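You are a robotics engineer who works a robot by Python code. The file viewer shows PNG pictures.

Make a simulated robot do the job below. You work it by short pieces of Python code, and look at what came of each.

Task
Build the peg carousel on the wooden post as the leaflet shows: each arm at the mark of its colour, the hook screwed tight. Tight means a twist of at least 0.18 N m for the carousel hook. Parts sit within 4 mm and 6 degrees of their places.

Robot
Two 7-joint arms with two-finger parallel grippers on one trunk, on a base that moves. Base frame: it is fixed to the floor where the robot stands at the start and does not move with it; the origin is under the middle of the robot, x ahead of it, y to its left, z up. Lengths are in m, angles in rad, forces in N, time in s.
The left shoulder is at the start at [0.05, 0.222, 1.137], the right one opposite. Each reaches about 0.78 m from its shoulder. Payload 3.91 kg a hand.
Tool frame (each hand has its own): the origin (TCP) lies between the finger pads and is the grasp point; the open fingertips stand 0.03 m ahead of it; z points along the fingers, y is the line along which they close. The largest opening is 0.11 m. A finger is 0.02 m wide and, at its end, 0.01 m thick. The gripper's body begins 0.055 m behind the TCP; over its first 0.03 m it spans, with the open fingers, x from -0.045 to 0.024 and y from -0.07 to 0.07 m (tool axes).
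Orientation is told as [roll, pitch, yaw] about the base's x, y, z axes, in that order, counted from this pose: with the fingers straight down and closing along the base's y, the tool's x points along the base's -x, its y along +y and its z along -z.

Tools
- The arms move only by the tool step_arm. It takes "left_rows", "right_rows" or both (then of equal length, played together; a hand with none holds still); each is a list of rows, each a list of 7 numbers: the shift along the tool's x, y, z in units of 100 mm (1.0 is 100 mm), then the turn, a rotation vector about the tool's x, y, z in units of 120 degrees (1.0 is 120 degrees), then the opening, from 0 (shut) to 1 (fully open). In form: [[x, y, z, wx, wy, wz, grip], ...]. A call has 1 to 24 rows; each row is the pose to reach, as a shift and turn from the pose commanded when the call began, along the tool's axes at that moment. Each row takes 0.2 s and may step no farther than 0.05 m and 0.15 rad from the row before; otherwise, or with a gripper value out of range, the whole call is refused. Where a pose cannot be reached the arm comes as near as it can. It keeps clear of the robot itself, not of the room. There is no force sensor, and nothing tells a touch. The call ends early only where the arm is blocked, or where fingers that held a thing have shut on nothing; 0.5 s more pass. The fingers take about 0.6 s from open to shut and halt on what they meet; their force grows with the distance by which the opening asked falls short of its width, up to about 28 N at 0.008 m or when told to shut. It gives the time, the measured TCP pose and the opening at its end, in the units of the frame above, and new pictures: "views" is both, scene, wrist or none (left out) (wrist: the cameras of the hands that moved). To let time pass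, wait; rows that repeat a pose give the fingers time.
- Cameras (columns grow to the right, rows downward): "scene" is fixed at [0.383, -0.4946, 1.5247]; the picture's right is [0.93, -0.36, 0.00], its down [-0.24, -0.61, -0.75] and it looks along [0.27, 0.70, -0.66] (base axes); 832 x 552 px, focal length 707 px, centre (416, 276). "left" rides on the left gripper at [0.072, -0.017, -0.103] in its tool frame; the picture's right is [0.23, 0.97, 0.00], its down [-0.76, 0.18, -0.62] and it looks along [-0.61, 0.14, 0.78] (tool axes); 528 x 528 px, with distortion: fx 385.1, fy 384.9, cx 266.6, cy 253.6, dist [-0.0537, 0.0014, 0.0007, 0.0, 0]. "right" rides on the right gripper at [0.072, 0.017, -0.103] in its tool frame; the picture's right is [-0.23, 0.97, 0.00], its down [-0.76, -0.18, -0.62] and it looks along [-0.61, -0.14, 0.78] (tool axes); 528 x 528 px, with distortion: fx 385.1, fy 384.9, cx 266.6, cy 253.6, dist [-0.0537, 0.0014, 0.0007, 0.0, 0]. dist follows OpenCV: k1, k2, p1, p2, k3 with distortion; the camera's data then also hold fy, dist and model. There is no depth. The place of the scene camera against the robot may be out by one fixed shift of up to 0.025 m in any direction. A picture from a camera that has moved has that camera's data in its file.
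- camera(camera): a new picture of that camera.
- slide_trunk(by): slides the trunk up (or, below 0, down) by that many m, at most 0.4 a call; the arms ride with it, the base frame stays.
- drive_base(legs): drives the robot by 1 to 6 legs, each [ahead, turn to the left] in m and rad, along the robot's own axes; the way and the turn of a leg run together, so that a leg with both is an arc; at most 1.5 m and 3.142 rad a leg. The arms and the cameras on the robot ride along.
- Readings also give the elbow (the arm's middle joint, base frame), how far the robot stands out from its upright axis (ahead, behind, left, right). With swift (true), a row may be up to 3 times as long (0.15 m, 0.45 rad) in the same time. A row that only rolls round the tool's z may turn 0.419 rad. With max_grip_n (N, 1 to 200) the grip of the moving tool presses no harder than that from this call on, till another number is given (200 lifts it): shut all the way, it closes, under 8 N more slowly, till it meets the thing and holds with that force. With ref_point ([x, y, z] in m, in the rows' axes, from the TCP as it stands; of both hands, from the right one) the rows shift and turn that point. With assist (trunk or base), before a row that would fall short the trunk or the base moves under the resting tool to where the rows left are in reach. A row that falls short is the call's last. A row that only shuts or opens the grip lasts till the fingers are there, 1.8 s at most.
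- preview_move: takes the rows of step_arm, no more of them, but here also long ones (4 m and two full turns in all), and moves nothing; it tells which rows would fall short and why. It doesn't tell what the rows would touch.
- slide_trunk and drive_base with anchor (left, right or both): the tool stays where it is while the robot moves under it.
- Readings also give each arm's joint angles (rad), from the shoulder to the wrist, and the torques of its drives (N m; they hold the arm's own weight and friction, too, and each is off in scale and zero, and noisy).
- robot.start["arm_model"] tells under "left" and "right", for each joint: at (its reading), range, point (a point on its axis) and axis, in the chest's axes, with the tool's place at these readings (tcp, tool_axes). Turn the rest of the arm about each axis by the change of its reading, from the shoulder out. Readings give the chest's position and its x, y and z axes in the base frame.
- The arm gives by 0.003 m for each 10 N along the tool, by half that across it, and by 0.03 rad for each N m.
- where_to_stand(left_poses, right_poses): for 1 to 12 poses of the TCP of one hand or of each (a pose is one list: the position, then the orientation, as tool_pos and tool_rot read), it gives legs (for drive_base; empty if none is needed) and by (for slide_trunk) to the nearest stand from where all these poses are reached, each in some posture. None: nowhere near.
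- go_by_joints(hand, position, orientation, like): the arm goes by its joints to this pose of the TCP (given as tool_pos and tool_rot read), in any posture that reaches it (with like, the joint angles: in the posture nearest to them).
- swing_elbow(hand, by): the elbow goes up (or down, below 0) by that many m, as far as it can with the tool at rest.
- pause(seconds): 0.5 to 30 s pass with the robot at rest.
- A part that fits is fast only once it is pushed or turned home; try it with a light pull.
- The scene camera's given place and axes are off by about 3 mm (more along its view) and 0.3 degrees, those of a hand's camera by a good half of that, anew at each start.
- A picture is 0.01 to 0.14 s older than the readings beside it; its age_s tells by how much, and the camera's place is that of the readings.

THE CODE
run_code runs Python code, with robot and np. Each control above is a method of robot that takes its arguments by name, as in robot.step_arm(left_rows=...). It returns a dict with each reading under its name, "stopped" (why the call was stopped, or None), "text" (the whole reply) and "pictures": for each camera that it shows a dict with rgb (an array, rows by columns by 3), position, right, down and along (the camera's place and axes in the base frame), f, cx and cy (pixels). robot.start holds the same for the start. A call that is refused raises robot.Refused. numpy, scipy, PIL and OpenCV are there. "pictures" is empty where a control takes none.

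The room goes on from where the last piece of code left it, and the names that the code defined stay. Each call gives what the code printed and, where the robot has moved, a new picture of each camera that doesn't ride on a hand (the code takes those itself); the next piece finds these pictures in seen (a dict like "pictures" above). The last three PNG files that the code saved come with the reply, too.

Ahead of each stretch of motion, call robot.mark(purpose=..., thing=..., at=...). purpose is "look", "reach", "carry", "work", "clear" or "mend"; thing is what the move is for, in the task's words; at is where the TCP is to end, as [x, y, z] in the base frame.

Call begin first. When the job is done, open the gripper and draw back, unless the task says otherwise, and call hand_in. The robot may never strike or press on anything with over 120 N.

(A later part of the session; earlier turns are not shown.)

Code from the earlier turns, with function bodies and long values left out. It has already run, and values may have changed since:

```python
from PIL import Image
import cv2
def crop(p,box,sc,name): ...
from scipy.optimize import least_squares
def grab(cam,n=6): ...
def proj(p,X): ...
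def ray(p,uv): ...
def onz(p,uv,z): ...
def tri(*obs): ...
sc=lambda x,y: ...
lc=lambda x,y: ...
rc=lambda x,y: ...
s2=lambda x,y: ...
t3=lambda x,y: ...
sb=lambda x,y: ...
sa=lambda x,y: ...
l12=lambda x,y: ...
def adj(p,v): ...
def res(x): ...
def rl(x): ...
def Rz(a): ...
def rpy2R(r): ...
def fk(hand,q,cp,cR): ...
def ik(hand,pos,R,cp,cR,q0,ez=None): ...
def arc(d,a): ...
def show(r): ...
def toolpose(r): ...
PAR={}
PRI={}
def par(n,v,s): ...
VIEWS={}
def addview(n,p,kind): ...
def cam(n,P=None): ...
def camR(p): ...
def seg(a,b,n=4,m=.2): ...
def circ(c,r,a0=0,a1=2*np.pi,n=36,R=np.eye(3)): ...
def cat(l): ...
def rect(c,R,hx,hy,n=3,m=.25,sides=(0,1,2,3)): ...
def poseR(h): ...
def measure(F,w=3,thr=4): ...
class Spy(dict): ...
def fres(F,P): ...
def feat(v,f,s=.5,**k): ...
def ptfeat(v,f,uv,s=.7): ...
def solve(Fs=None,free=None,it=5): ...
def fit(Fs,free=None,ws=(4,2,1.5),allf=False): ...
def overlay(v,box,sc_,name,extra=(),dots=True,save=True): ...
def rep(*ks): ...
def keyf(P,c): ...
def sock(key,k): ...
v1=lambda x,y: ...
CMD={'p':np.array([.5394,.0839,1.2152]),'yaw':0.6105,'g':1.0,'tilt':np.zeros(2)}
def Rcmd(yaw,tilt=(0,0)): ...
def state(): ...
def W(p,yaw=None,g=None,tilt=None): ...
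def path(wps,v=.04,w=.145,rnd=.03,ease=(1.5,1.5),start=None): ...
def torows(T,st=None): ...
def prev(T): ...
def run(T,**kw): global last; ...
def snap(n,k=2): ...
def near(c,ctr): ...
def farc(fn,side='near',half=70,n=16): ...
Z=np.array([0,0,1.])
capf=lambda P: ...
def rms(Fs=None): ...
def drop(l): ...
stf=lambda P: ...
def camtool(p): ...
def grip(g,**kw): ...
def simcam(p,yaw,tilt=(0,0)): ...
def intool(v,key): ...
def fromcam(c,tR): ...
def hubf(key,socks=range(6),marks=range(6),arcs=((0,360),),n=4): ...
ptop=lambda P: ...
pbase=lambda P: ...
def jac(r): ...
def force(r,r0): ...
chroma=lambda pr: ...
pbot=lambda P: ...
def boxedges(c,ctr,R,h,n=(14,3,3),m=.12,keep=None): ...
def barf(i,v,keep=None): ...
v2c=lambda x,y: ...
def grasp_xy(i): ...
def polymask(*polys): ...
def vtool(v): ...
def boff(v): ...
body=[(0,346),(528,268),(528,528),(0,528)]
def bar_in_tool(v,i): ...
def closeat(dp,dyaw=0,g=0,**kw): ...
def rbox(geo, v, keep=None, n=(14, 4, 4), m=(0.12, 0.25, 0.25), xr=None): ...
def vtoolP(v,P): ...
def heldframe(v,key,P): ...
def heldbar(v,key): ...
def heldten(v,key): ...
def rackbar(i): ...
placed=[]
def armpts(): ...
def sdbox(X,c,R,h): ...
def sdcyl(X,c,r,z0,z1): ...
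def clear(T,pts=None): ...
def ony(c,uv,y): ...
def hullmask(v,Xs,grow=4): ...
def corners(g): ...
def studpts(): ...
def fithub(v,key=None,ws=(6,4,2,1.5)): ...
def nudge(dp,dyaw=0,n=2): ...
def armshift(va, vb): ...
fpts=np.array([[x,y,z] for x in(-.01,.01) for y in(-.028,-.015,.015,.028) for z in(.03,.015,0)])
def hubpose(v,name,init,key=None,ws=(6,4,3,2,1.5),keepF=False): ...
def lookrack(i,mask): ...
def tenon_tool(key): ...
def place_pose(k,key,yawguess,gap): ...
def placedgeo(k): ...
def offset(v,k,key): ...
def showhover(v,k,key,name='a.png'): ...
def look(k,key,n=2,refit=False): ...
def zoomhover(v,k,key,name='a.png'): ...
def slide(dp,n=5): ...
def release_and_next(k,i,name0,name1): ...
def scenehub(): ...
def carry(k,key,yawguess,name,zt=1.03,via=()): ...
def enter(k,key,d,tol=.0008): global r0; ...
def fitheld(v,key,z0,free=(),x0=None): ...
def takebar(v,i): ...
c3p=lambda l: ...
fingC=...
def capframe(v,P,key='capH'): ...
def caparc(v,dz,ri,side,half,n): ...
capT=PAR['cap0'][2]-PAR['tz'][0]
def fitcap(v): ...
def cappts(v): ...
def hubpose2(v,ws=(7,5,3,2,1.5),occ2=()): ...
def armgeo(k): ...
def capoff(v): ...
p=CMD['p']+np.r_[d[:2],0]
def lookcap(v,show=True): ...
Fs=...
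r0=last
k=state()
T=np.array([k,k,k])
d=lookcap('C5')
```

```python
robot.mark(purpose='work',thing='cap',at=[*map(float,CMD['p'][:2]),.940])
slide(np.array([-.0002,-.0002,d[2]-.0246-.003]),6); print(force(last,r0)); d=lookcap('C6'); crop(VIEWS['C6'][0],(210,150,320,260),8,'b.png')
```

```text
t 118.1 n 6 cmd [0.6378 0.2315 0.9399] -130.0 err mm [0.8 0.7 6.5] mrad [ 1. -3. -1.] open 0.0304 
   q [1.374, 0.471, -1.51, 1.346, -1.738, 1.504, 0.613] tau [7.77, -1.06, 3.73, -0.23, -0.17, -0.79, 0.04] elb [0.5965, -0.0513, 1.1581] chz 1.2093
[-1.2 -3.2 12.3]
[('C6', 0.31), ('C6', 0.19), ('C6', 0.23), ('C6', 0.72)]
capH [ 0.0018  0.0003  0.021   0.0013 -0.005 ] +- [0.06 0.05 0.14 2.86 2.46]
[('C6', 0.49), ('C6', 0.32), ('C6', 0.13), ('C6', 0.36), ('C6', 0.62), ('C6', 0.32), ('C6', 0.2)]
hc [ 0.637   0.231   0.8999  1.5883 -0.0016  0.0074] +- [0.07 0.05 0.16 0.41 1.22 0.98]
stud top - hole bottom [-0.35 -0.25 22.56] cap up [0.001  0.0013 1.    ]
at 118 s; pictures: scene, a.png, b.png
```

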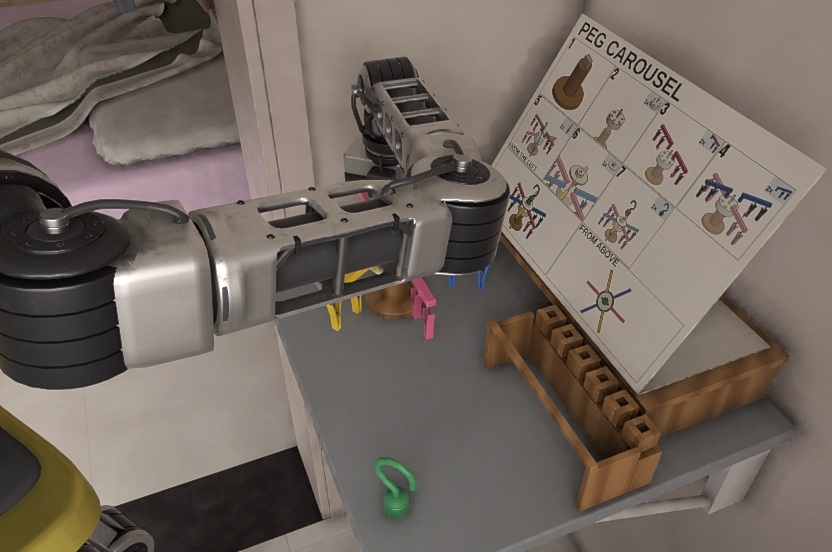

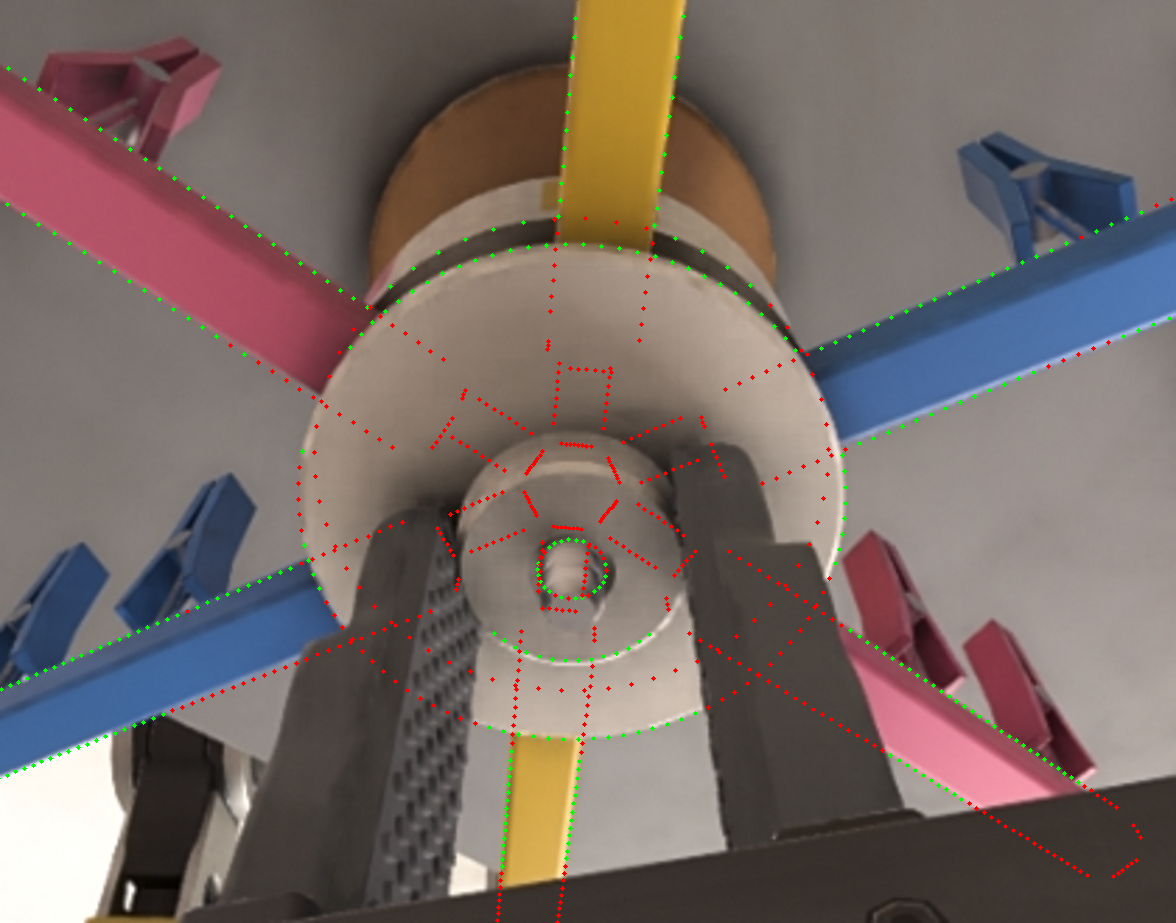

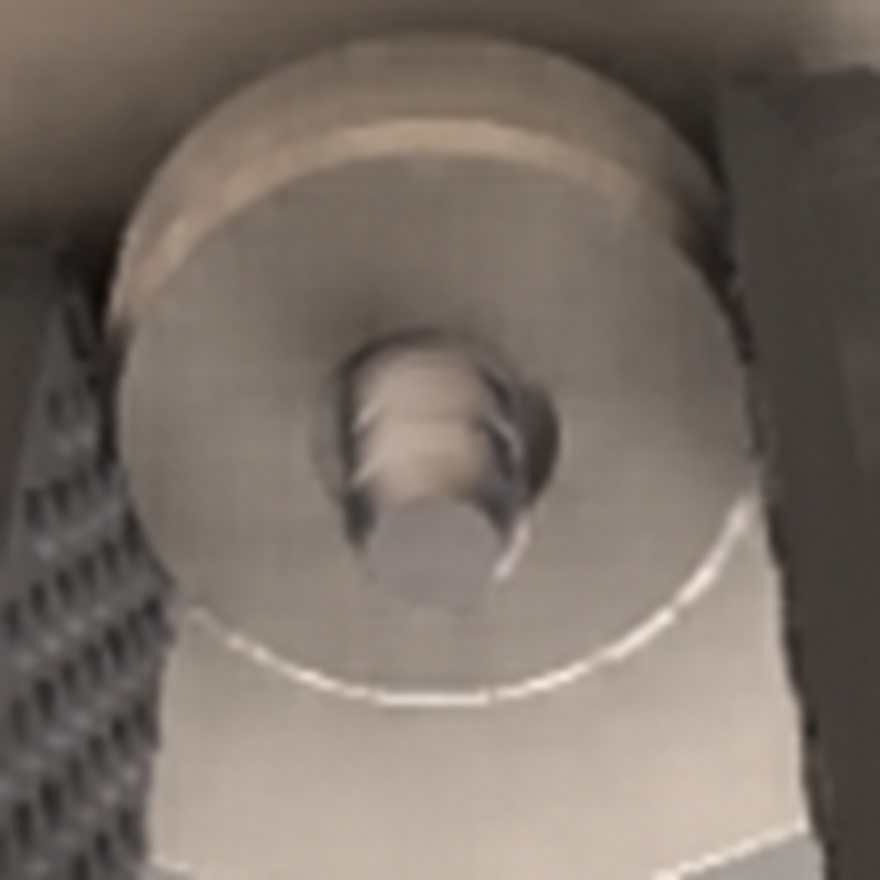

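```python
hs=lambda x,y:np.array([360+x/10,445+y/10]); v3=lambda x,y:np.array([x/2.5,y/2.5]); cS,cR0,c3=cam('S0'),cam('R0'),cam('V3')
tip=tri((cS,hs(525,440)),(cR0,rc(433,478)),(c3,v3(90,650))); elb=tri((cS,hs(185,265)),(cR0,rc(567,352)),(c3,v3(40,485))); nk=tri((cS,hs(360,455)),(cR0,rc(468,375)),(c3,v3(115,513)))
print(tip,elb,nk,np.degrees(np.arctan2(*(tip[0]-elb[0])[[1,0]])))
green=lambda pr:(2*pr[...,1:2]-pr[...,:1]-pr[...,2:])/(pr.sum(-1,keepdims=True)+20)*300
par('hook0',[nk[0][0],nk[0][1],.801,np.arctan2(*(tip[0]-elb[0])[[1,0]])],[.005,.005,.0005,.2]); par('hookd',[.014,.022,.064,.022,.0035],.005)  # knob r, knob h, ring centre z, ring r, wire r
def cylsides(c,o,R,r,z0,z1,n=6):
    dd=R.T@(c['position']-o); a=np.arctan2(dd[1],dd[0]); b=np.arccos(r/np.hypot(dd[0],dd[1]))
    return cat([seg(o+R@np.array([r*np.cos(t),r*np.sin(t),z0]),o+R@np.array([r*np.cos(t),r*np.sin(t),z1]),n,.15) for t in(a-b,a+b)]+[circ(o+R[:,2]*z0,r,a-b*.9,a+b*.9,16,R)])
def knobf(fr): return lambda P,c:cylsides(c,*fr(P),P['hookd'][0],.001,P['hookd'][1])
def ringf(fr,a0=-10,a1=190,n=26):
    def f(P,c):
        o,R=fr(P); D=P['hookd']; a=np.radians(np.linspace(a0,a1,n)); X=o+np.c_[D[3]*np.cos(a),0*a,D[2]+D[3]*np.sin(a)]@R.T; T=np.c_[-np.sin(a),0*a,np.cos(a)]@R.T
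        nn=np.cross(T,X-c['position']); nn/=np.linalg.norm(nn,axis=1)[:,None]; return np.vstack([X+nn*D[4],X-nn*D[4]]),np.vstack([T,T])
    return f
fr0=lambda P:(P['hook0'][:3],Rz(P['hook0'][3]))
def onplane(c,uv,o,n): d=ray(c,uv); return c['position']+d*((o-c['position'])@n)/(d@n)
o,R=fr0(PAR); pts=np.array([R.T@(onplane(cR0,rc(*u),o,R[:,1])-o) for u in[(433,478),(440,510),(480,522),(530,497),(565,455),(585,405),(567,352)]]); print(pts)
oc=least_squares(lambda x:np.hypot(pts[:,0]-x[0],pts[:,2]-x[1])-x[2],[0,.06,.02]).x; print(oc); PAR['hookd'][2:4]=oc[1:]
HF=[feat(v,f(fr0),s=.7,ch=green) for v in('S0','R0','V3') for f in(knobf,ringf)]+[feat('C1',knobf(fr0),ch=green,mask=polymask(body))]
fit(HF,free=['hook0','hookd'],ws=(3,2,2,1.5)); rep('hook0','hookd'); rms(HF)
Image.fromarray(np.hstack([overlay('S0',(365,445,425,530),8,'',save=False),overlay('R0',(355,145,425,230),8,'',save=False),overlay('V3',(0,135,110,305),4,'',save=False)])).save('a.png')
```

```text
(array([ 0.5349, -0.1086,  0.8567]), [[-0.1, -0.5], [-0.6, 0.5], [-0.2, -1.2]]) (array([ 0.5084, -0.0765,  0.8565]), [[0.1, 0.3], [0.3, 0.2], [-0.3, -0.4]]) (array([ 0.5221, -0.0926,  0.8345]), [[0.3, 1.0], [1.2, -0.4], [-0.2, 1.3]]) -50.496002823706014
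[[ 0.0197 -0.      0.0552]
 [ 0.0212 -0.      0.0671]
 [ 0.0137 -0.      0.0813]
 [ 0.0012  0.      0.0868]
 [-0.0097  0.      0.0837]
 [-0.0186  0.      0.0746]
 [-0.021  -0.      0.0542]]
[-0.0003  0.064   0.0221]
hook0 [ 0.5218 -0.0924  0.8002 -0.8608] +- [0.06 0.08 0.2  6.42]
hookd [0.0134 0.022  0.0649 0.0209 0.0035] +- [0.09 5.   0.3  0.14 0.06]
[('S0', 0.36), ('S0', 0.38), ('R0', 0.28), ('R0', 0.24), ('V3', 0.34), ('V3', 0.48), ('C1', 0.15)]
at 118 s; pictures: a.png
```

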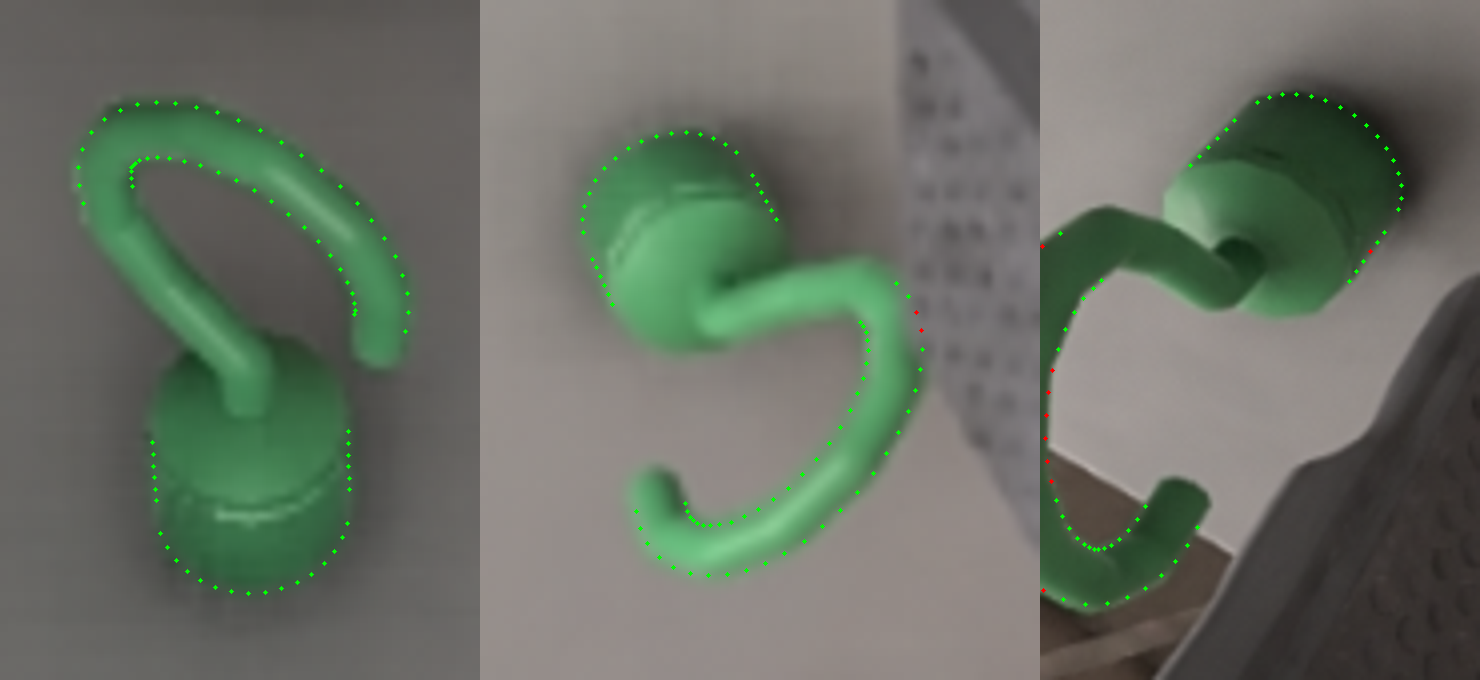

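```python
robot.mark(purpose='clear',thing='cap',at=[*map(float,CMD['p'][:2]),1.0])
k=state(); k[2]=.9465; k2=k.copy(); k2[4]=.47; run(np.array([k,k2])); snap('C7',2)
p=CMD['p'].copy(); yH=PAR['hook0'][3]; AX=np.array([.0012,.0001,0])
g=(PAR['hook0'][:3]-Rcmd(yH)@AX)[:2]+[.001,.002]
T=path([W(np.r_[p[:2],1.0]),W(np.r_[g,.975],yH),W(np.r_[g,.932])],v=.04,rnd=.025,ease=(1.5,2)); c=clear(T,fpts); pv=prev(T); print(pv,c)
assert min(c.values())>=4 and 'every' in pv
robot.mark(purpose='reach',thing='hook',at=[*map(float,g),.841]); run(T); snap('H1',3)
Fs=[feat('H1',f(fr0),s=.6,ch=green,mask=polymask(body)) for f in(knobf,ringf)]; PRI['vH1'][1][:3]=.0007
fit(Fs,free=['vH1'],ws=(4,3,2,1.5)); fit(Fs+HF,free=['vH1','hook0','hookd'],ws=(2,1.5)); rms(Fs); rep('hook0','hookd'); print(boff('H1')*1e3)
p,R=vtool('H1'); print(R.T@(PAR['hook0'][:3]-p)*1e3)
overlay('H1',(120,20,400,330),3.3,'a.png'); crop(VIEWS['C7'][0],(120,20,400,330),2.5,'b.png')
```

```text
t 118.8 n 2 cmd [0.6378 0.2315 0.9465] -130.0 err mm [ 0.3 -1.4 -1.4] mrad [ 0. -3. -1.] open 0.0512 
   q [1.374, 0.476, -1.51, 1.358, -1.738, 1.503, 0.62] tau [13.72, 0.88, 6.5, 0.72, 0.03, 0.0, 0.07] elb [0.5974, -0.0521, 1.156] chz 1.21
every row is in reach {'hub': 17, 'stud': 12, 'wall': 129, 'leaf': 147, 'arm0': 7, 'arm3': 7, 'arm1': 6, 'arm4': 6, 'arm5': 11, 'arm2': 8}
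t 122.1 n 14 cmd [ 0.5235 -0.0913  0.932 ] -49.3 err mm [ 0.6 -1.6 -0.2] mrad [-1.  4.  2.] open 0.0512 
   q [1.161, 1.679, -1.6, 2.45, -1.885, 1.265, -0.853] tau [2.78, 3.74, 4.89, 1.48, 0.12, -0.09, 0.06] elb [0.4706, -0.3585, 1.2103] chz 1.2101
[('H1', 0.43), ('H1', 0.26)]
hook0 [ 0.5218 -0.0923  0.8004 -0.8774] +- [0.06 0.08 0.18 3.39]
hookd [0.0135 0.022  0.0645 0.0211 0.0034] +- [0.08 5.   0.27 0.12 0.04]
[ 0.4222 -5.1889 -0.1474]
[  4.2728   1.8477 131.4229]
at 122 s; pictures: scene, a.png, b.png
```

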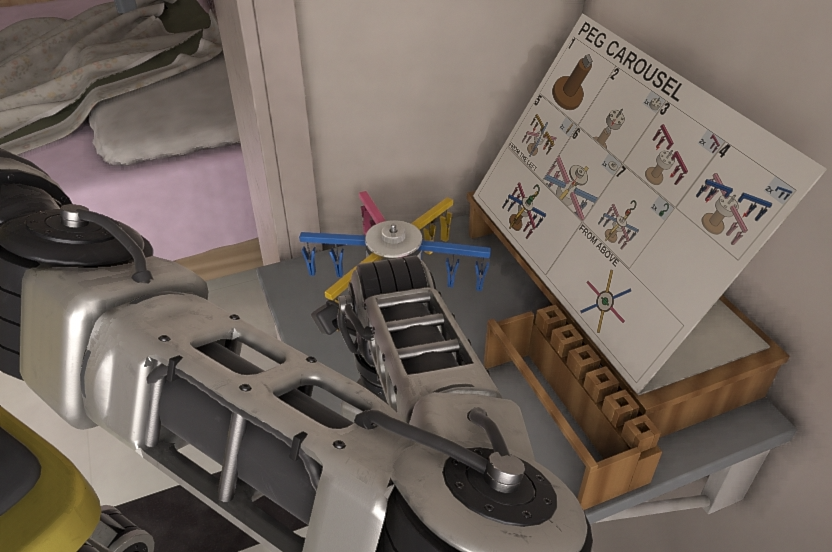

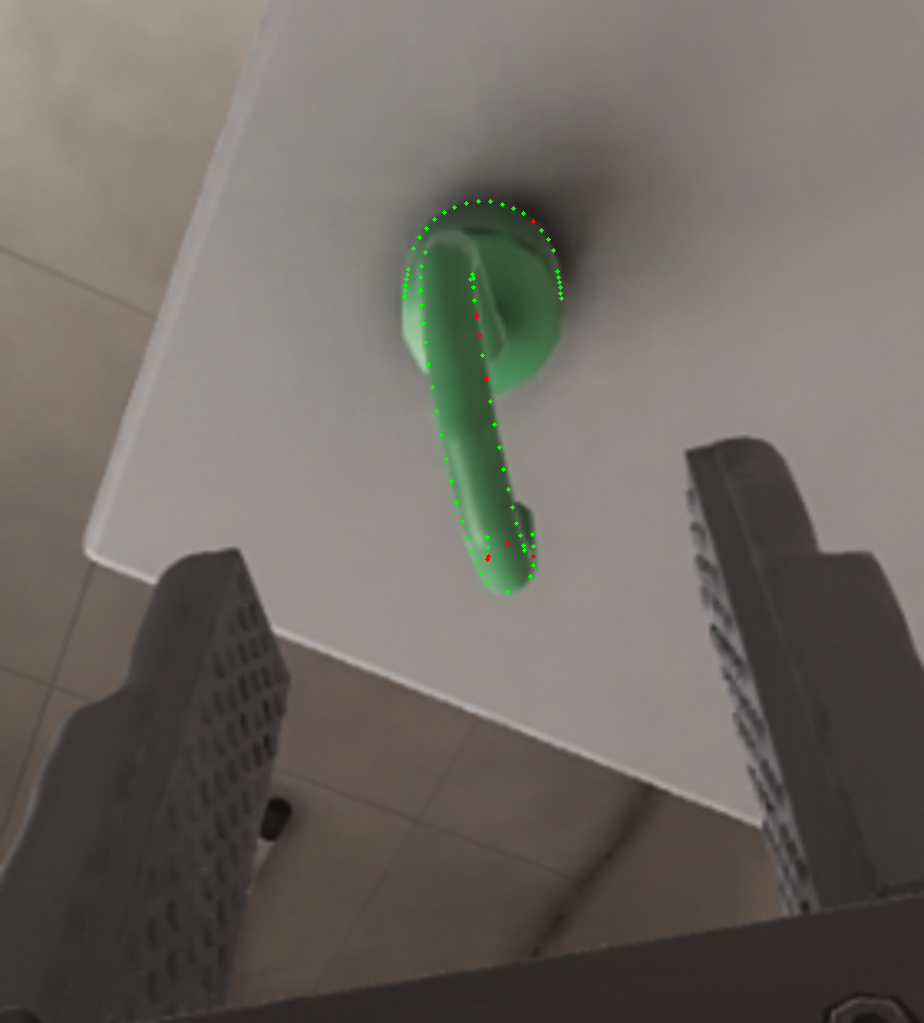

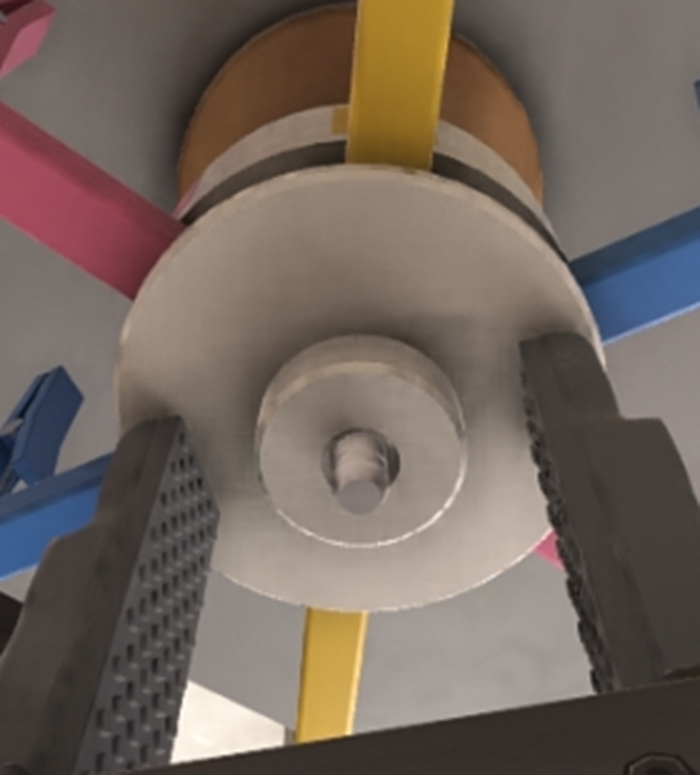

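```python
p,R=vtool('H1'); dp=PAR['hook0'][:3]-(p+R@np.array([.0012,.0001,.0405]))
T=path([W(CMD['p']+dp*[1,1,.4],PAR['hook0'][3]-.001),W(CMD['p']+dp)],v=.03,ease=(1,3.5)); print(prev(T)); r0=last; run(T); print(force(last,r0)); snap('H2',3)
Fs=[feat('H2',knobf(fr0),s=.6,ch=green,mask=polymask(body)),feat('H2',ringf(fr0,110,195,20),s=.6,ch=green,mask=polymask(body))]; PRI['vH2'][1][:3]=.0007
fit(Fs,free=['vH2'],ws=(4,3,2,1.5)); rms(Fs); print(boff('H2')*1e3)
p,R=vtool('H2'); e=R.T@(PAR['hook0'][:3]-p); print(e*1e3)
overlay('H2',(120,80,400,330),4,'a.png')
```

```text
every row is in reach
t 123.6 n 6 cmd [ 0.5223 -0.088   0.8411] -50.3 err mm [0.6 0.1 1.2] mrad [-2.  4.  4.] open 0.0512 
   q [0.977, 1.489, -1.737, 2.274, -2.147, 1.056, -0.712] tau [3.51, 5.07, 4.28, 2.33, 0.03, -0.13, 0.01] elb [0.5038, -0.3317, 1.183] chz 1.2101
[ 0.3  0.  -1. ]
[('H2', 0.45), ('H2', 0.28)]
[ 0.9332 -2.5825  0.8601]
[-0.5107 -1.9787 41.5149]
at 124 s; pictures: scene, a.png
```

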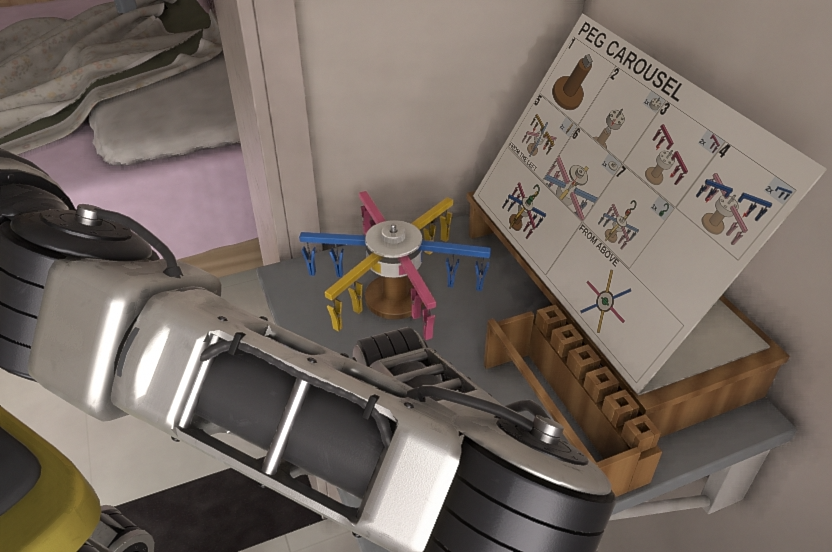

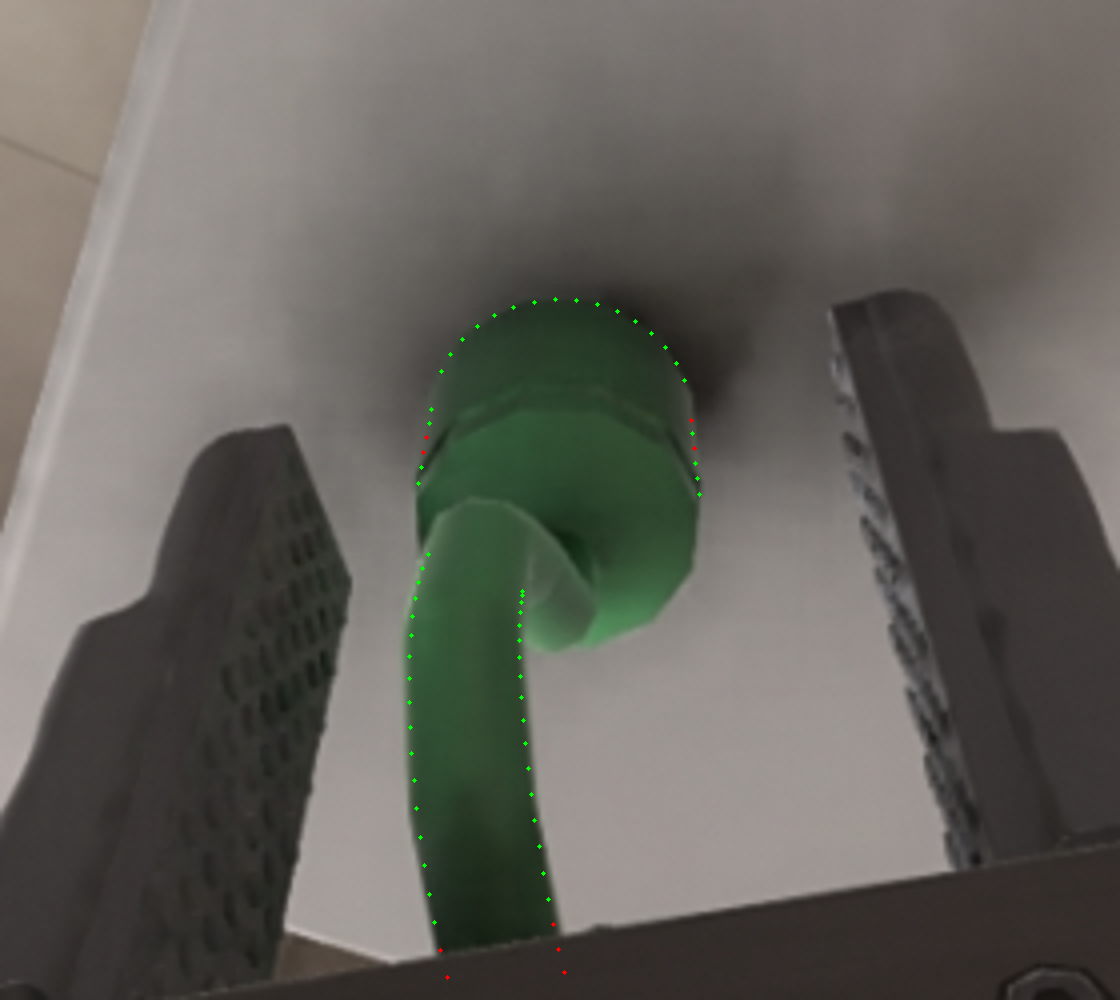

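```python
dp=R@(e-np.array([.0012,.0001,.0405])); k=state(); k[:3]+=dp*.9; k[4]=.34; run(np.array([k])); snap('H3',2)
Fs=[feat('H3',knobf(fr0),s=.6,ch=green,mask=polymask(body)),feat('H3',ringf(fr0,110,195,20),s=.6,ch=green,mask=polymask(body))]; PRI['vH3'][1][:3]=.0007
fit(Fs,free=['vH3'],ws=(4,3,2,1.5)); rms(Fs); p,R=vtool('H3'); e=R.T@(PAR['hook0'][:3]-p); print(e*1e3); Rrel=R.T@Rz(PAR['hook0'][3])
if abs(e[0]-.0012)<.0007 and abs(e[1])<.001:
    grip(0,max_grip_n=16); snap('H4',2)
    Image.fromarray(np.hstack([overlay(v,(170,110,370,330),4,'',save=False) for v in('H3','H4')])).save('a.png')
```

```text
t 124.4 n 1 cmd [ 0.5219 -0.0904  0.8402] -50.3 err mm [-1.1  0.1 -0.3] mrad [-2.  4.  4.] open 0.0373 
   q [0.97, 1.496, -1.74, 2.274, -2.155, 1.045, -0.714] tau [4.18, 5.66, 4.52, 2.13, 0.07, -0.06, 0.07] elb [0.5011, -0.3342, 1.1864] chz 1.2101
[('H3', 0.45), ('H3', 0.41)]
[ 0.9298  0.8302 39.8481]
t 125.4 n 1 cmd [ 0.5219 -0.0904  0.8402] -50.3 err mm [-1.   0.1 -0.3] mrad [-2.  4.  4.] open 0.0272 
   q [0.97, 1.496, -1.74, 2.274, -2.155, 1.045, -0.714] tau [3.57, 5.04, 4.6, 2.09, 0.05, -0.06, 0.03] elb [0.5011, -0.3342, 1.1864] chz 1.2101
at 125 s; pictures: scene, a.png
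```

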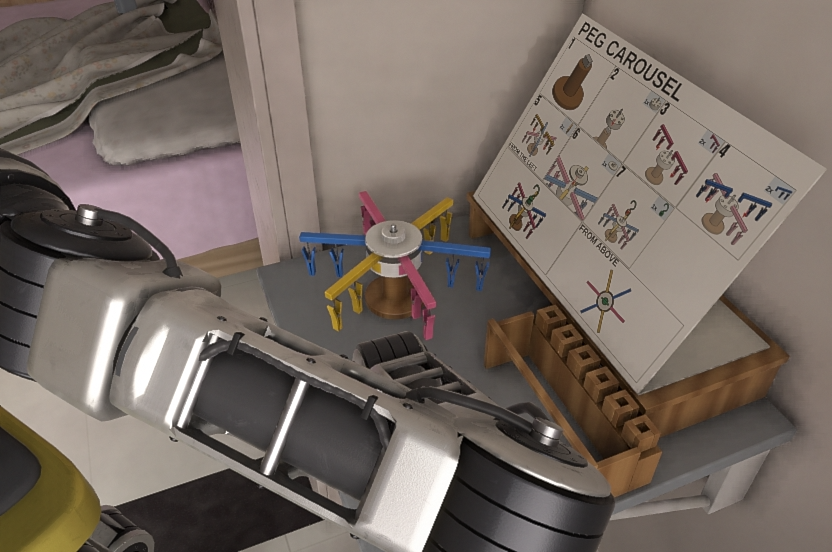

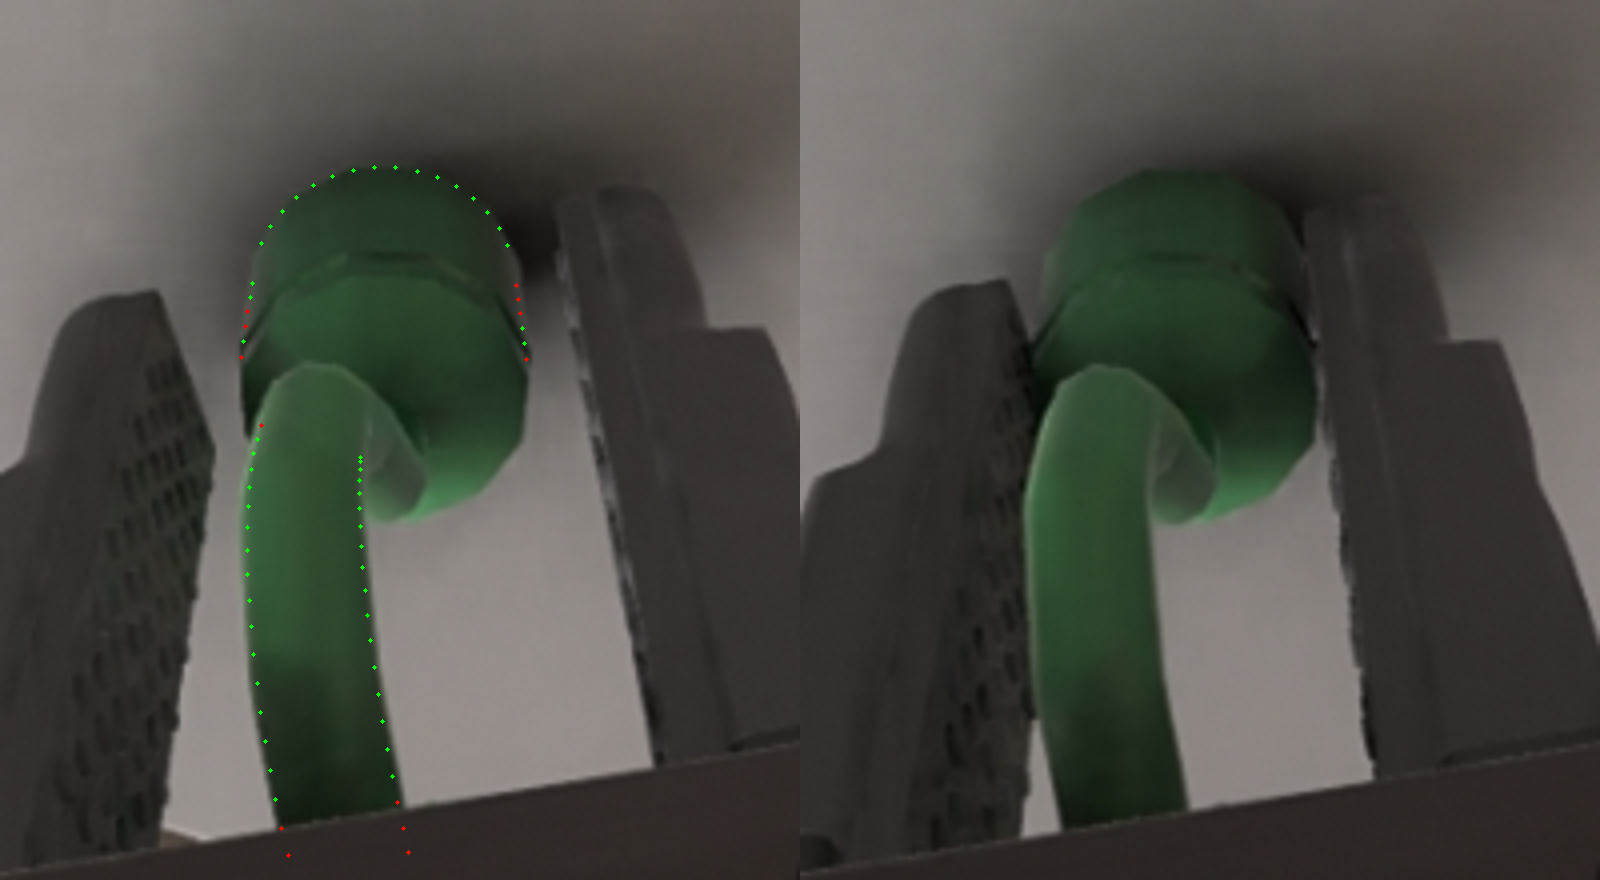

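```python
PC=np.array([.6388,.2320])
T=path([W(CMD['p']+[.002,.008,.07]),W([.55,-.02,.985],np.radians(-25)),W(np.r_[PC,1.0],np.radians(66)),W(np.r_[PC,.981])],v=.04,rnd=.035,ease=(2,3))
hp=circ(np.array([0,0,.04]),.014,n=12)[0]; c=clear(T,np.vstack([hp,[0,0,.04]])); pv=prev(T); print(pv,c,len(T))
assert min(c.values())>=4 and 'every' in pv
robot.mark(purpose='carry',thing='hook',at=[*map(float,PC),.973]); run(T); snap('H5',3)
par('hookH',np.r_[.001,.0002,.0402,0,0,0],[.002,.001,.0007,.02,.02,.1])
RH0=np.diag([-1.,1,-1])
def frH(v):
    def fr(P): p,R=vtoolP(v,P); h=P['hookH']; return p+R@h[:3],R@cv2.Rodrigues(np.r_[h[3:5],0])[0]@RH0@Rz(h[5])
    return fr
def fithook(v,ws=(4,3,2,1.5)):
    Fs=[feat(v,lambda P,c:tuple(a[12:] for a in knobf(frH(v))(P,c)),s=.6,ch=green),feat(v,ringf(frH(v),110,195,20),s=.6,ch=green,mask=polymask(body))]
    fit(Fs,free=['hookH'],ws=ws); rms(Fs); rep('hookH'); return Fs
drop(fithook('H4')); Fs=fithook('H5')
overlay('H5',(60,0,480,330),3.3,'a.png'); drop(Fs)
```

```text
every row is in reach {'hub': 42, 'stud': 6, 'wall': 140, 'leaf': 171, 'arm0': 32, 'arm3': 31, 'arm1': 32, 'arm4': 32, 'arm5': 32, 'arm2': 31} 19
t 129.6 n 19 cmd [0.6388 0.232  0.981 ] 66.0 err mm [ 0.   0.3 -0.3] mrad [ 1. -1. -2.] open 0.0271 
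   q [1.477, 0.485, -1.557, 1.372, -1.646, 1.524, -2.794] tau [13.73, 0.36, 6.4, 0.45, -0.01, -0.09, 0.06] elb [0.597, -0.0547, 1.1855] chz 1.2108
[('H4', 0.38), ('H4', 0.2)]
hookH [ 0.0006  0.0002  0.0399 -0.0063 -0.0205 -0.0138] +- [ 0.23  0.12  0.5   2.39  6.68 10.88]
[('H5', 0.42), ('H5', 0.19)]
hookH [ 0.0009  0.      0.0399 -0.005  -0.0222 -0.0244] +- [0.23 0.13 0.5  2.38 5.25 9.29]
at 130 s; pictures: scene, a.png
```

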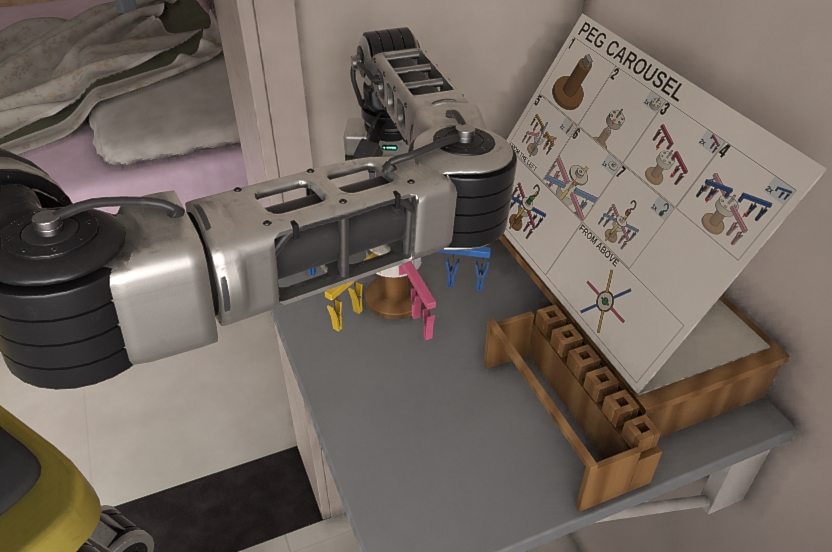

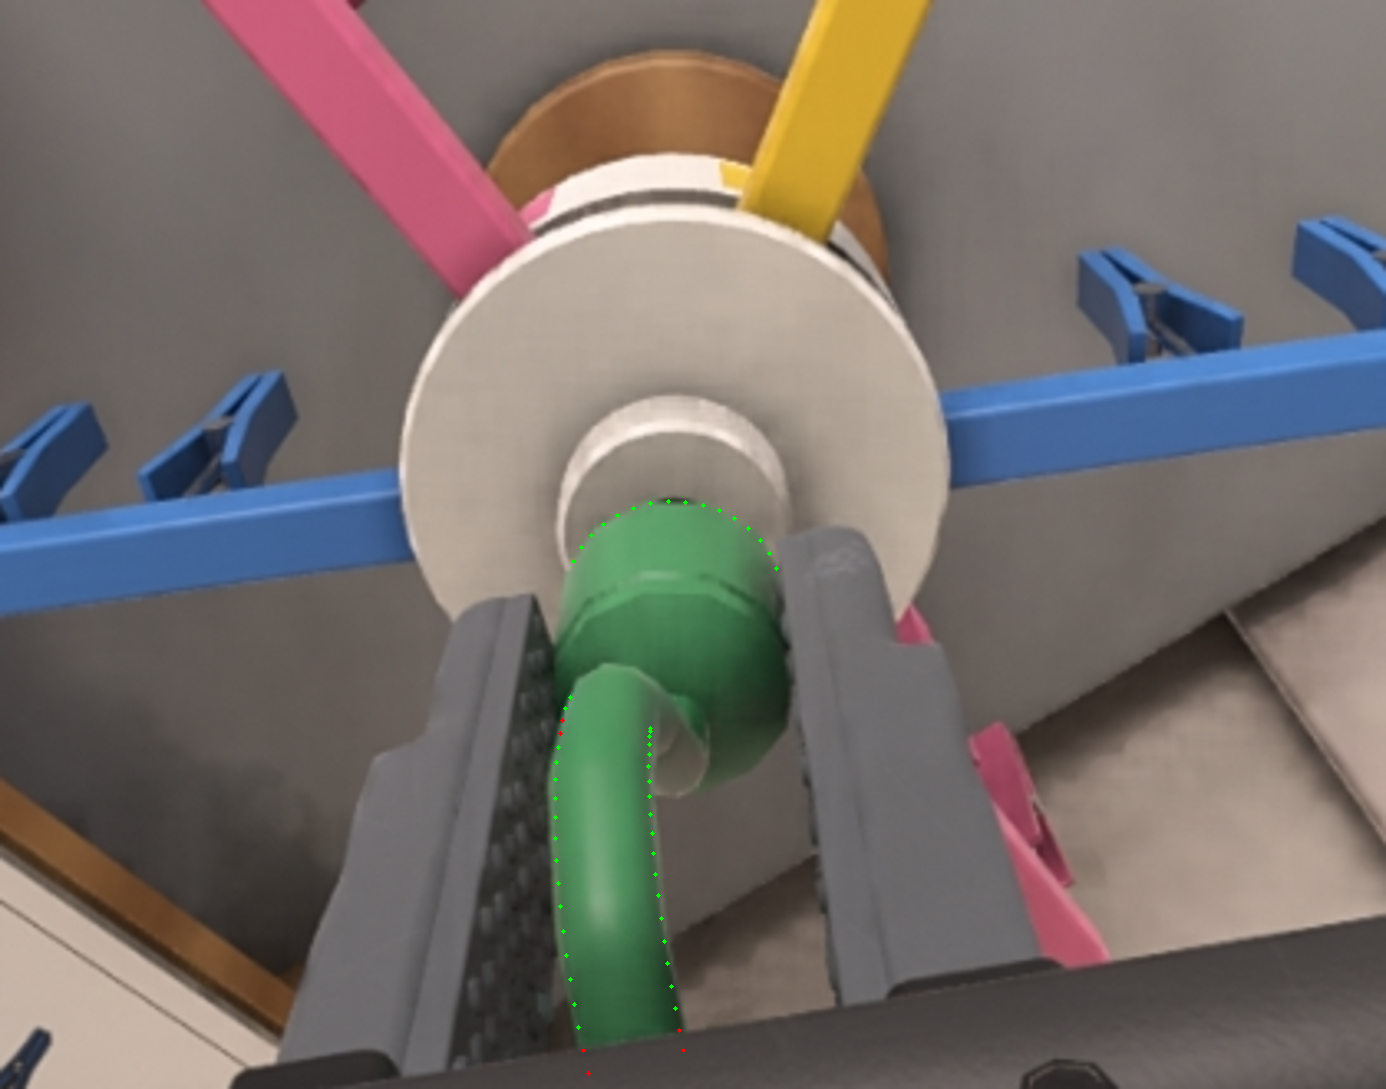

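```python
fingH=[c3p([(430,595),(540,580),(600,850),(590,1089),(250,1089),(360,750)]),c3p([(770,525),(870,515),(950,630),(1050,960),(830,1010)]),c3p([(550,640),(565,545),(620,495),(730,495),(790,560),(800,740),(720,810),(700,1050),(560,1060),(540,750)]),body]
c7p=lambda l:np.array(l,float)/2.5+[120,20]
fingO=[c7p([(95,420),(190,405),(230,510),(195,800),(-60,800),(20,550)]),c7p([(510,330),(600,325),(660,410),(760,720),(590,760)]),body]
par('hc',np.r_[.6379,.2308,.8988,1.588,0,0],[.0002,.0002,.0002,.01,.001,.001]); par('capW',[0,0,.0150],[.001,.001,.002]); par('knob',[.0141,.0115],.002)
def hubfr(P): h=P['hc']; return h[:3],poseR(h)
def warc(ctr,r,side,half,n):
    def f(P,c):
        o,R=hubfr(P); x=o+R@ctr(P); dd=R.T@(c['position']-x); a=np.arctan2(dd[1],dd[0])+side; return circ(x,r(P),a-np.radians(half),a+np.radians(half),n,R)
    return f
def asmfeats(v,fg):
    o,R=hubfr(PAR); cp=np.vstack([circ(o+R[:,2]*z,.0395,R=R)[0] for z in(.011,.016)]); ar=[corners(armgeo(k)(PAR)) for k in range(6)]
    Fs=[feat(v,rbox(armgeo(k),v,n=(50,6,3),m=(.03,.2,.3)),mask=polymask(*hullmask(v,[cp]),*fg)) for k in range(6)]
    m=polymask(*hullmask(v,ar,6),*fg)
    Fs+=[feat(v,warc(lambda P:np.zeros(3),lambda P:P['hubd'][0],0,35,24),mask=m,s=.4,w=2),feat(v,warc(lambda P:-Z*P['hubh'][0],lambda P:P['hubd'][0],0,40,24),mask=m,s=.4)]
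    Fs+=[feat(v,warc(lambda P:P['capW'],lambda P:.0386,np.pi,115,80),mask=polymask(*fg),s=.4),feat(v,warc(lambda P:P['capW']+Z*P['knob'][1],lambda P:P['knob'][0],0,70,24),mask=polymask(*fg),s=.7)]
    return Fs
for v in('C7','H5'): PRI['v'+v][1][:3]=.001; PRI['v'+v][1][3:]=.0015
F7=asmfeats('C7',fingO); F5=asmfeats('H5',fingH)
fit(F7[:6]+F5[:6],free=['vC7','vH5'],ws=(6,4,3))
FS=ptfeat('C7',lambda P:hubfr(P)[0]+hubfr(P)[1][:,2]*P['stud'][0],c7p([(359,496)])[0],s=1.)
fit(F7+F5+[FS],free=['hc','vC7','vH5','capW','knob','hubh']+['arm%d'%k for k in range(6)],ws=(2.5,2,1.5,1.5)); rms(F7+F5+[FS]); rep('hc','capW','knob','hubh',*['arm%d'%k for k in range(6)])
PAR['hookH'][3:5]=0
def hookoff(v):
    o,R=hubfr(PAR); b,Rh=frH(v)(PAR); d=o+R[:,2]*PAR['stud'][0]-b; print('stud top - nut bottom',(d*1e3).round(2),'gap to cap',round(((b-o)@R[:,2]-PAR['capW'][2]-PAR['knob'][1])*1e3,2),'hook up',Rh[:,2].round(3),'hub',PAR['hc'].round(4)); return d
d=hookoff('H5')
Image.fromarray(np.hstack([overlay(v,(150,20,380,290),3.5,'',save=False,extra=[circ(hubfr(PAR)[0]+Z*PAR['stud'][0],.003)[0]]) for v in('C7','H5')])).save('a.png'); drop(F7+F5+[FS])
```

```text
numpy/_core/fromnumeric.py:3860: RuntimeWarning: Mean of empty slice.
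  return _methods._mean(a, axis=axis, dtype=dtype,
numpy/_core/_methods.py:144: RuntimeWarning: invalid value encountered in scalar divide
  ret = ret.dtype.type(ret / rcount)
[('C7', 0.15), ('C7', 0.25), ('C7', 0.12), ('C7', 0.25), ('C7', 0.13), ('C7', 0.37), ('C7', 0.11), ('C7', 0.01), ('C7', 0.16), ('C7', 0.16), ('H5', 0.12), ('H5', 0.25), ('H5', 0.25), ('H5', 0.5), ('H5', 0.25), ('H5', nan), ('H5', 0.11), ('H5', 0.13), ('H5', 0.48), ('H5', 0.39), ('C7', 1.1)]
hc [ 0.6379  0.2308  0.8987  1.5863  0.0003 -0.0004] +- [0.19 0.19 0.19 5.46 0.89 0.91]
capW [-0.0004  0.0002  0.0163] +- [0.07 0.09 0.22]
knob [0.015  0.0109] +- [0.14 0.42]
hubh [0.025] +- [0.31]
arm0 [-0.      0.0001  0.0001  0.0278  0.0017] +- [0.48 0.18 0.27 4.74 5.88]
arm1 [0.0006 0.0001 0.0003 0.0334 0.0021] +- [0.3  0.15 0.2  2.99 5.59]
arm2 [ 0.     -0.0001  0.0003  0.0157  0.0052] +- [ 0.5   0.18  0.28 13.52  6.72]
arm3 [-0.      0.0001  0.0002  0.0537 -0.005 ] +- [0.5  0.18 0.25 5.86 6.11]
arm4 [ 0.0005 -0.0004  0.0002  0.0354  0.0035] +- [0.26 0.14 0.18 2.86 5.55]
arm5 [-0.      0.      0.0005 -0.017  -0.0006] +- [ 0.5   0.2   0.29 17.47  7.87]
stud top - nut bottom [-0.04 -0.02 -8.1 ] gap to cap 16.48 hook up [ 0.002 -0.002  1.   ] hub [ 0.6379  0.2308  0.8987  1.5863  0.0003 -0.0004]
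at 130 s; pictures: a.png
```

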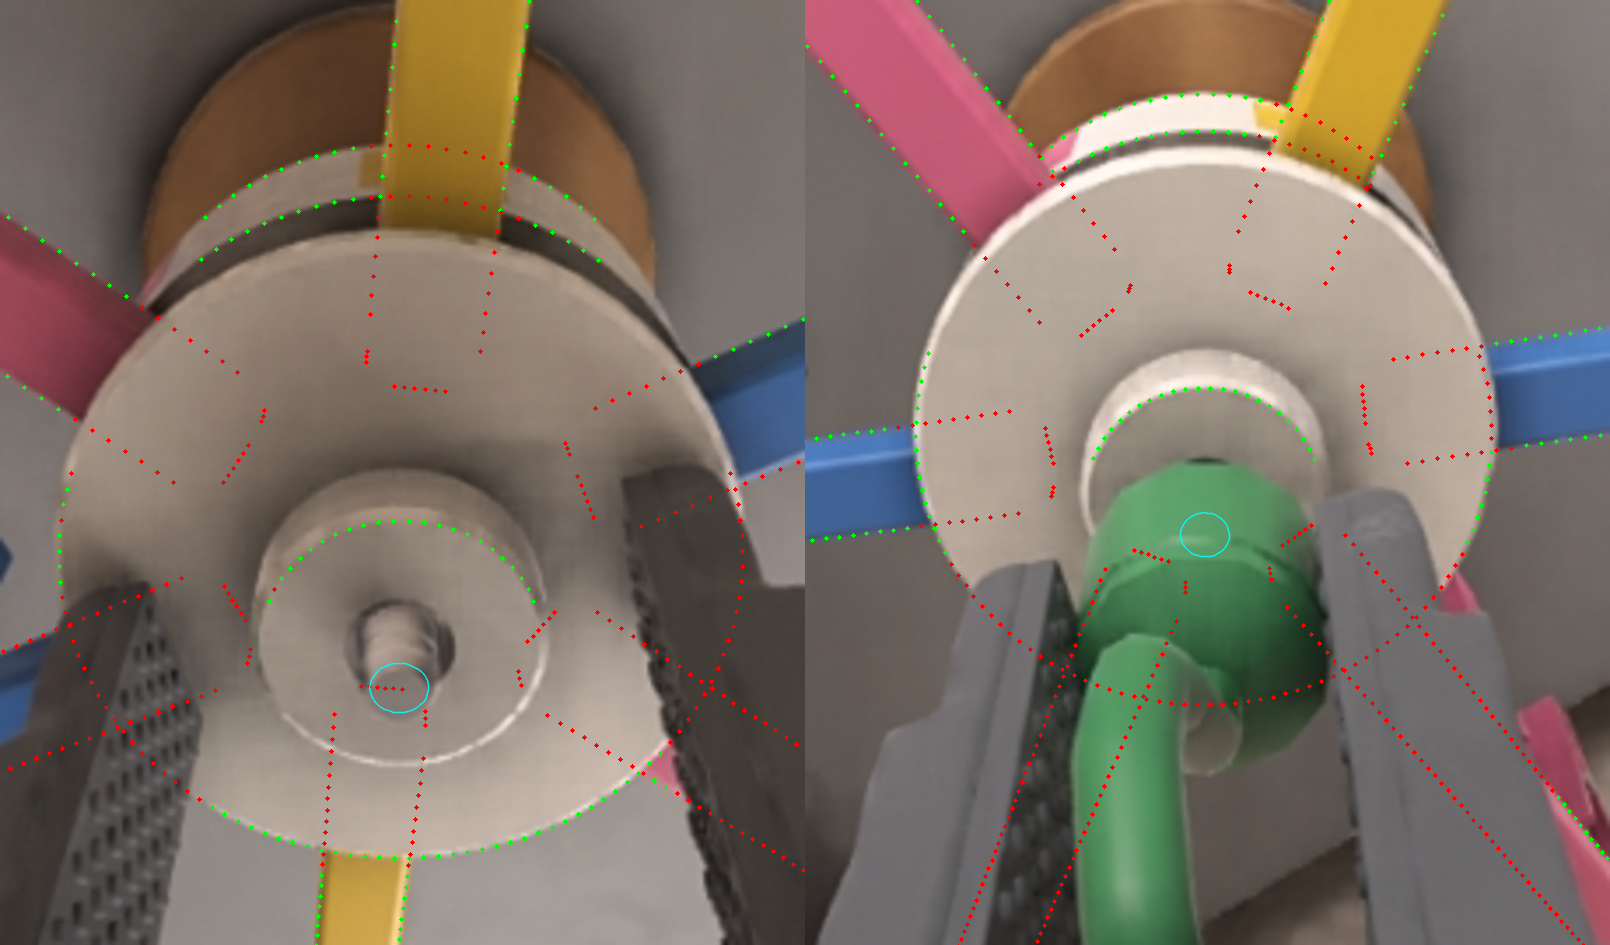

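```python
NH=[6]; PRI['hookH']=(np.r_[.0009,0,.0399,-.005,-.021,-.02],np.array([.002,.001,.0003,.02,.02,.3]))
def lookhook(fg=None,show=True,ws=(6,4,2.5,1.5)):
    v='H%d'%NH[0]; NH[0]+=1; snap(v,2); Fh=fithook(v); hk=PAR['hookH'].copy()
    PRI['hc']=(np.r_[.6379,.2308,.8987,1.586,0,0],np.array([.003,.003,.003,.05,.03,.03]))
    Fs=[F for F in asmfeats(v,fg or fingH)]; fit(Fs[:6],free=['hc'],ws=ws[:2]); fit(Fs,free=['hc'],ws=ws[2:]); rms([F for F in Fs if F['ok'].any()])
    PAR['hookH'][3:5]-=[-.005,-.021]; d=hookoff(v); PAR['hookH'][:]=hk
    overlay(v,(60,0,480,330),2.5,'a.png'); drop(Fs+Fh); return v,d
r0=last; slide(np.array([0,0,-.011]),4); print(force(last,r0)); v,d=lookhook()
```

```text
t 130.9 n 4 cmd [0.6388 0.232  0.97  ] 66.0 err mm [-0.2  0.5 -0.7] mrad [-1.  2. -3.] open 0.0271 
   q [1.459, 0.478, -1.566, 1.36, -1.658, 1.506, -2.796] tau [14.4, 0.03, 6.68, -0.04, 0.0, -0.22, -0.05] elb [0.5955, -0.0518, 1.1783] chz 1.2108
[-0.3 -0.7 -0.7]
[('H6', 0.37), ('H6', 0.24)]
hookH [ 0.0012  0.0001  0.0398 -0.0053 -0.0222 -0.0282] +- [0.16 0.12 0.28 2.09 4.93 8.9 ]
[('H6', 0.11), ('H6', 0.26), ('H6', 0.21), ('H6', 0.54), ('H6', 0.22), ('H6', 0.18), ('H6', 0.11), ('H6', 0.61), ('H6', 0.46)]
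stud top - nut bottom [0.52 0.55 3.24] gap to cap 5.14 hook up [0.001 0.002 1.   ] hub [ 0.6386  0.2306  0.8975  1.5864 -0.0014  0.0033]
at 131 s; pictures: scene, a.png
```

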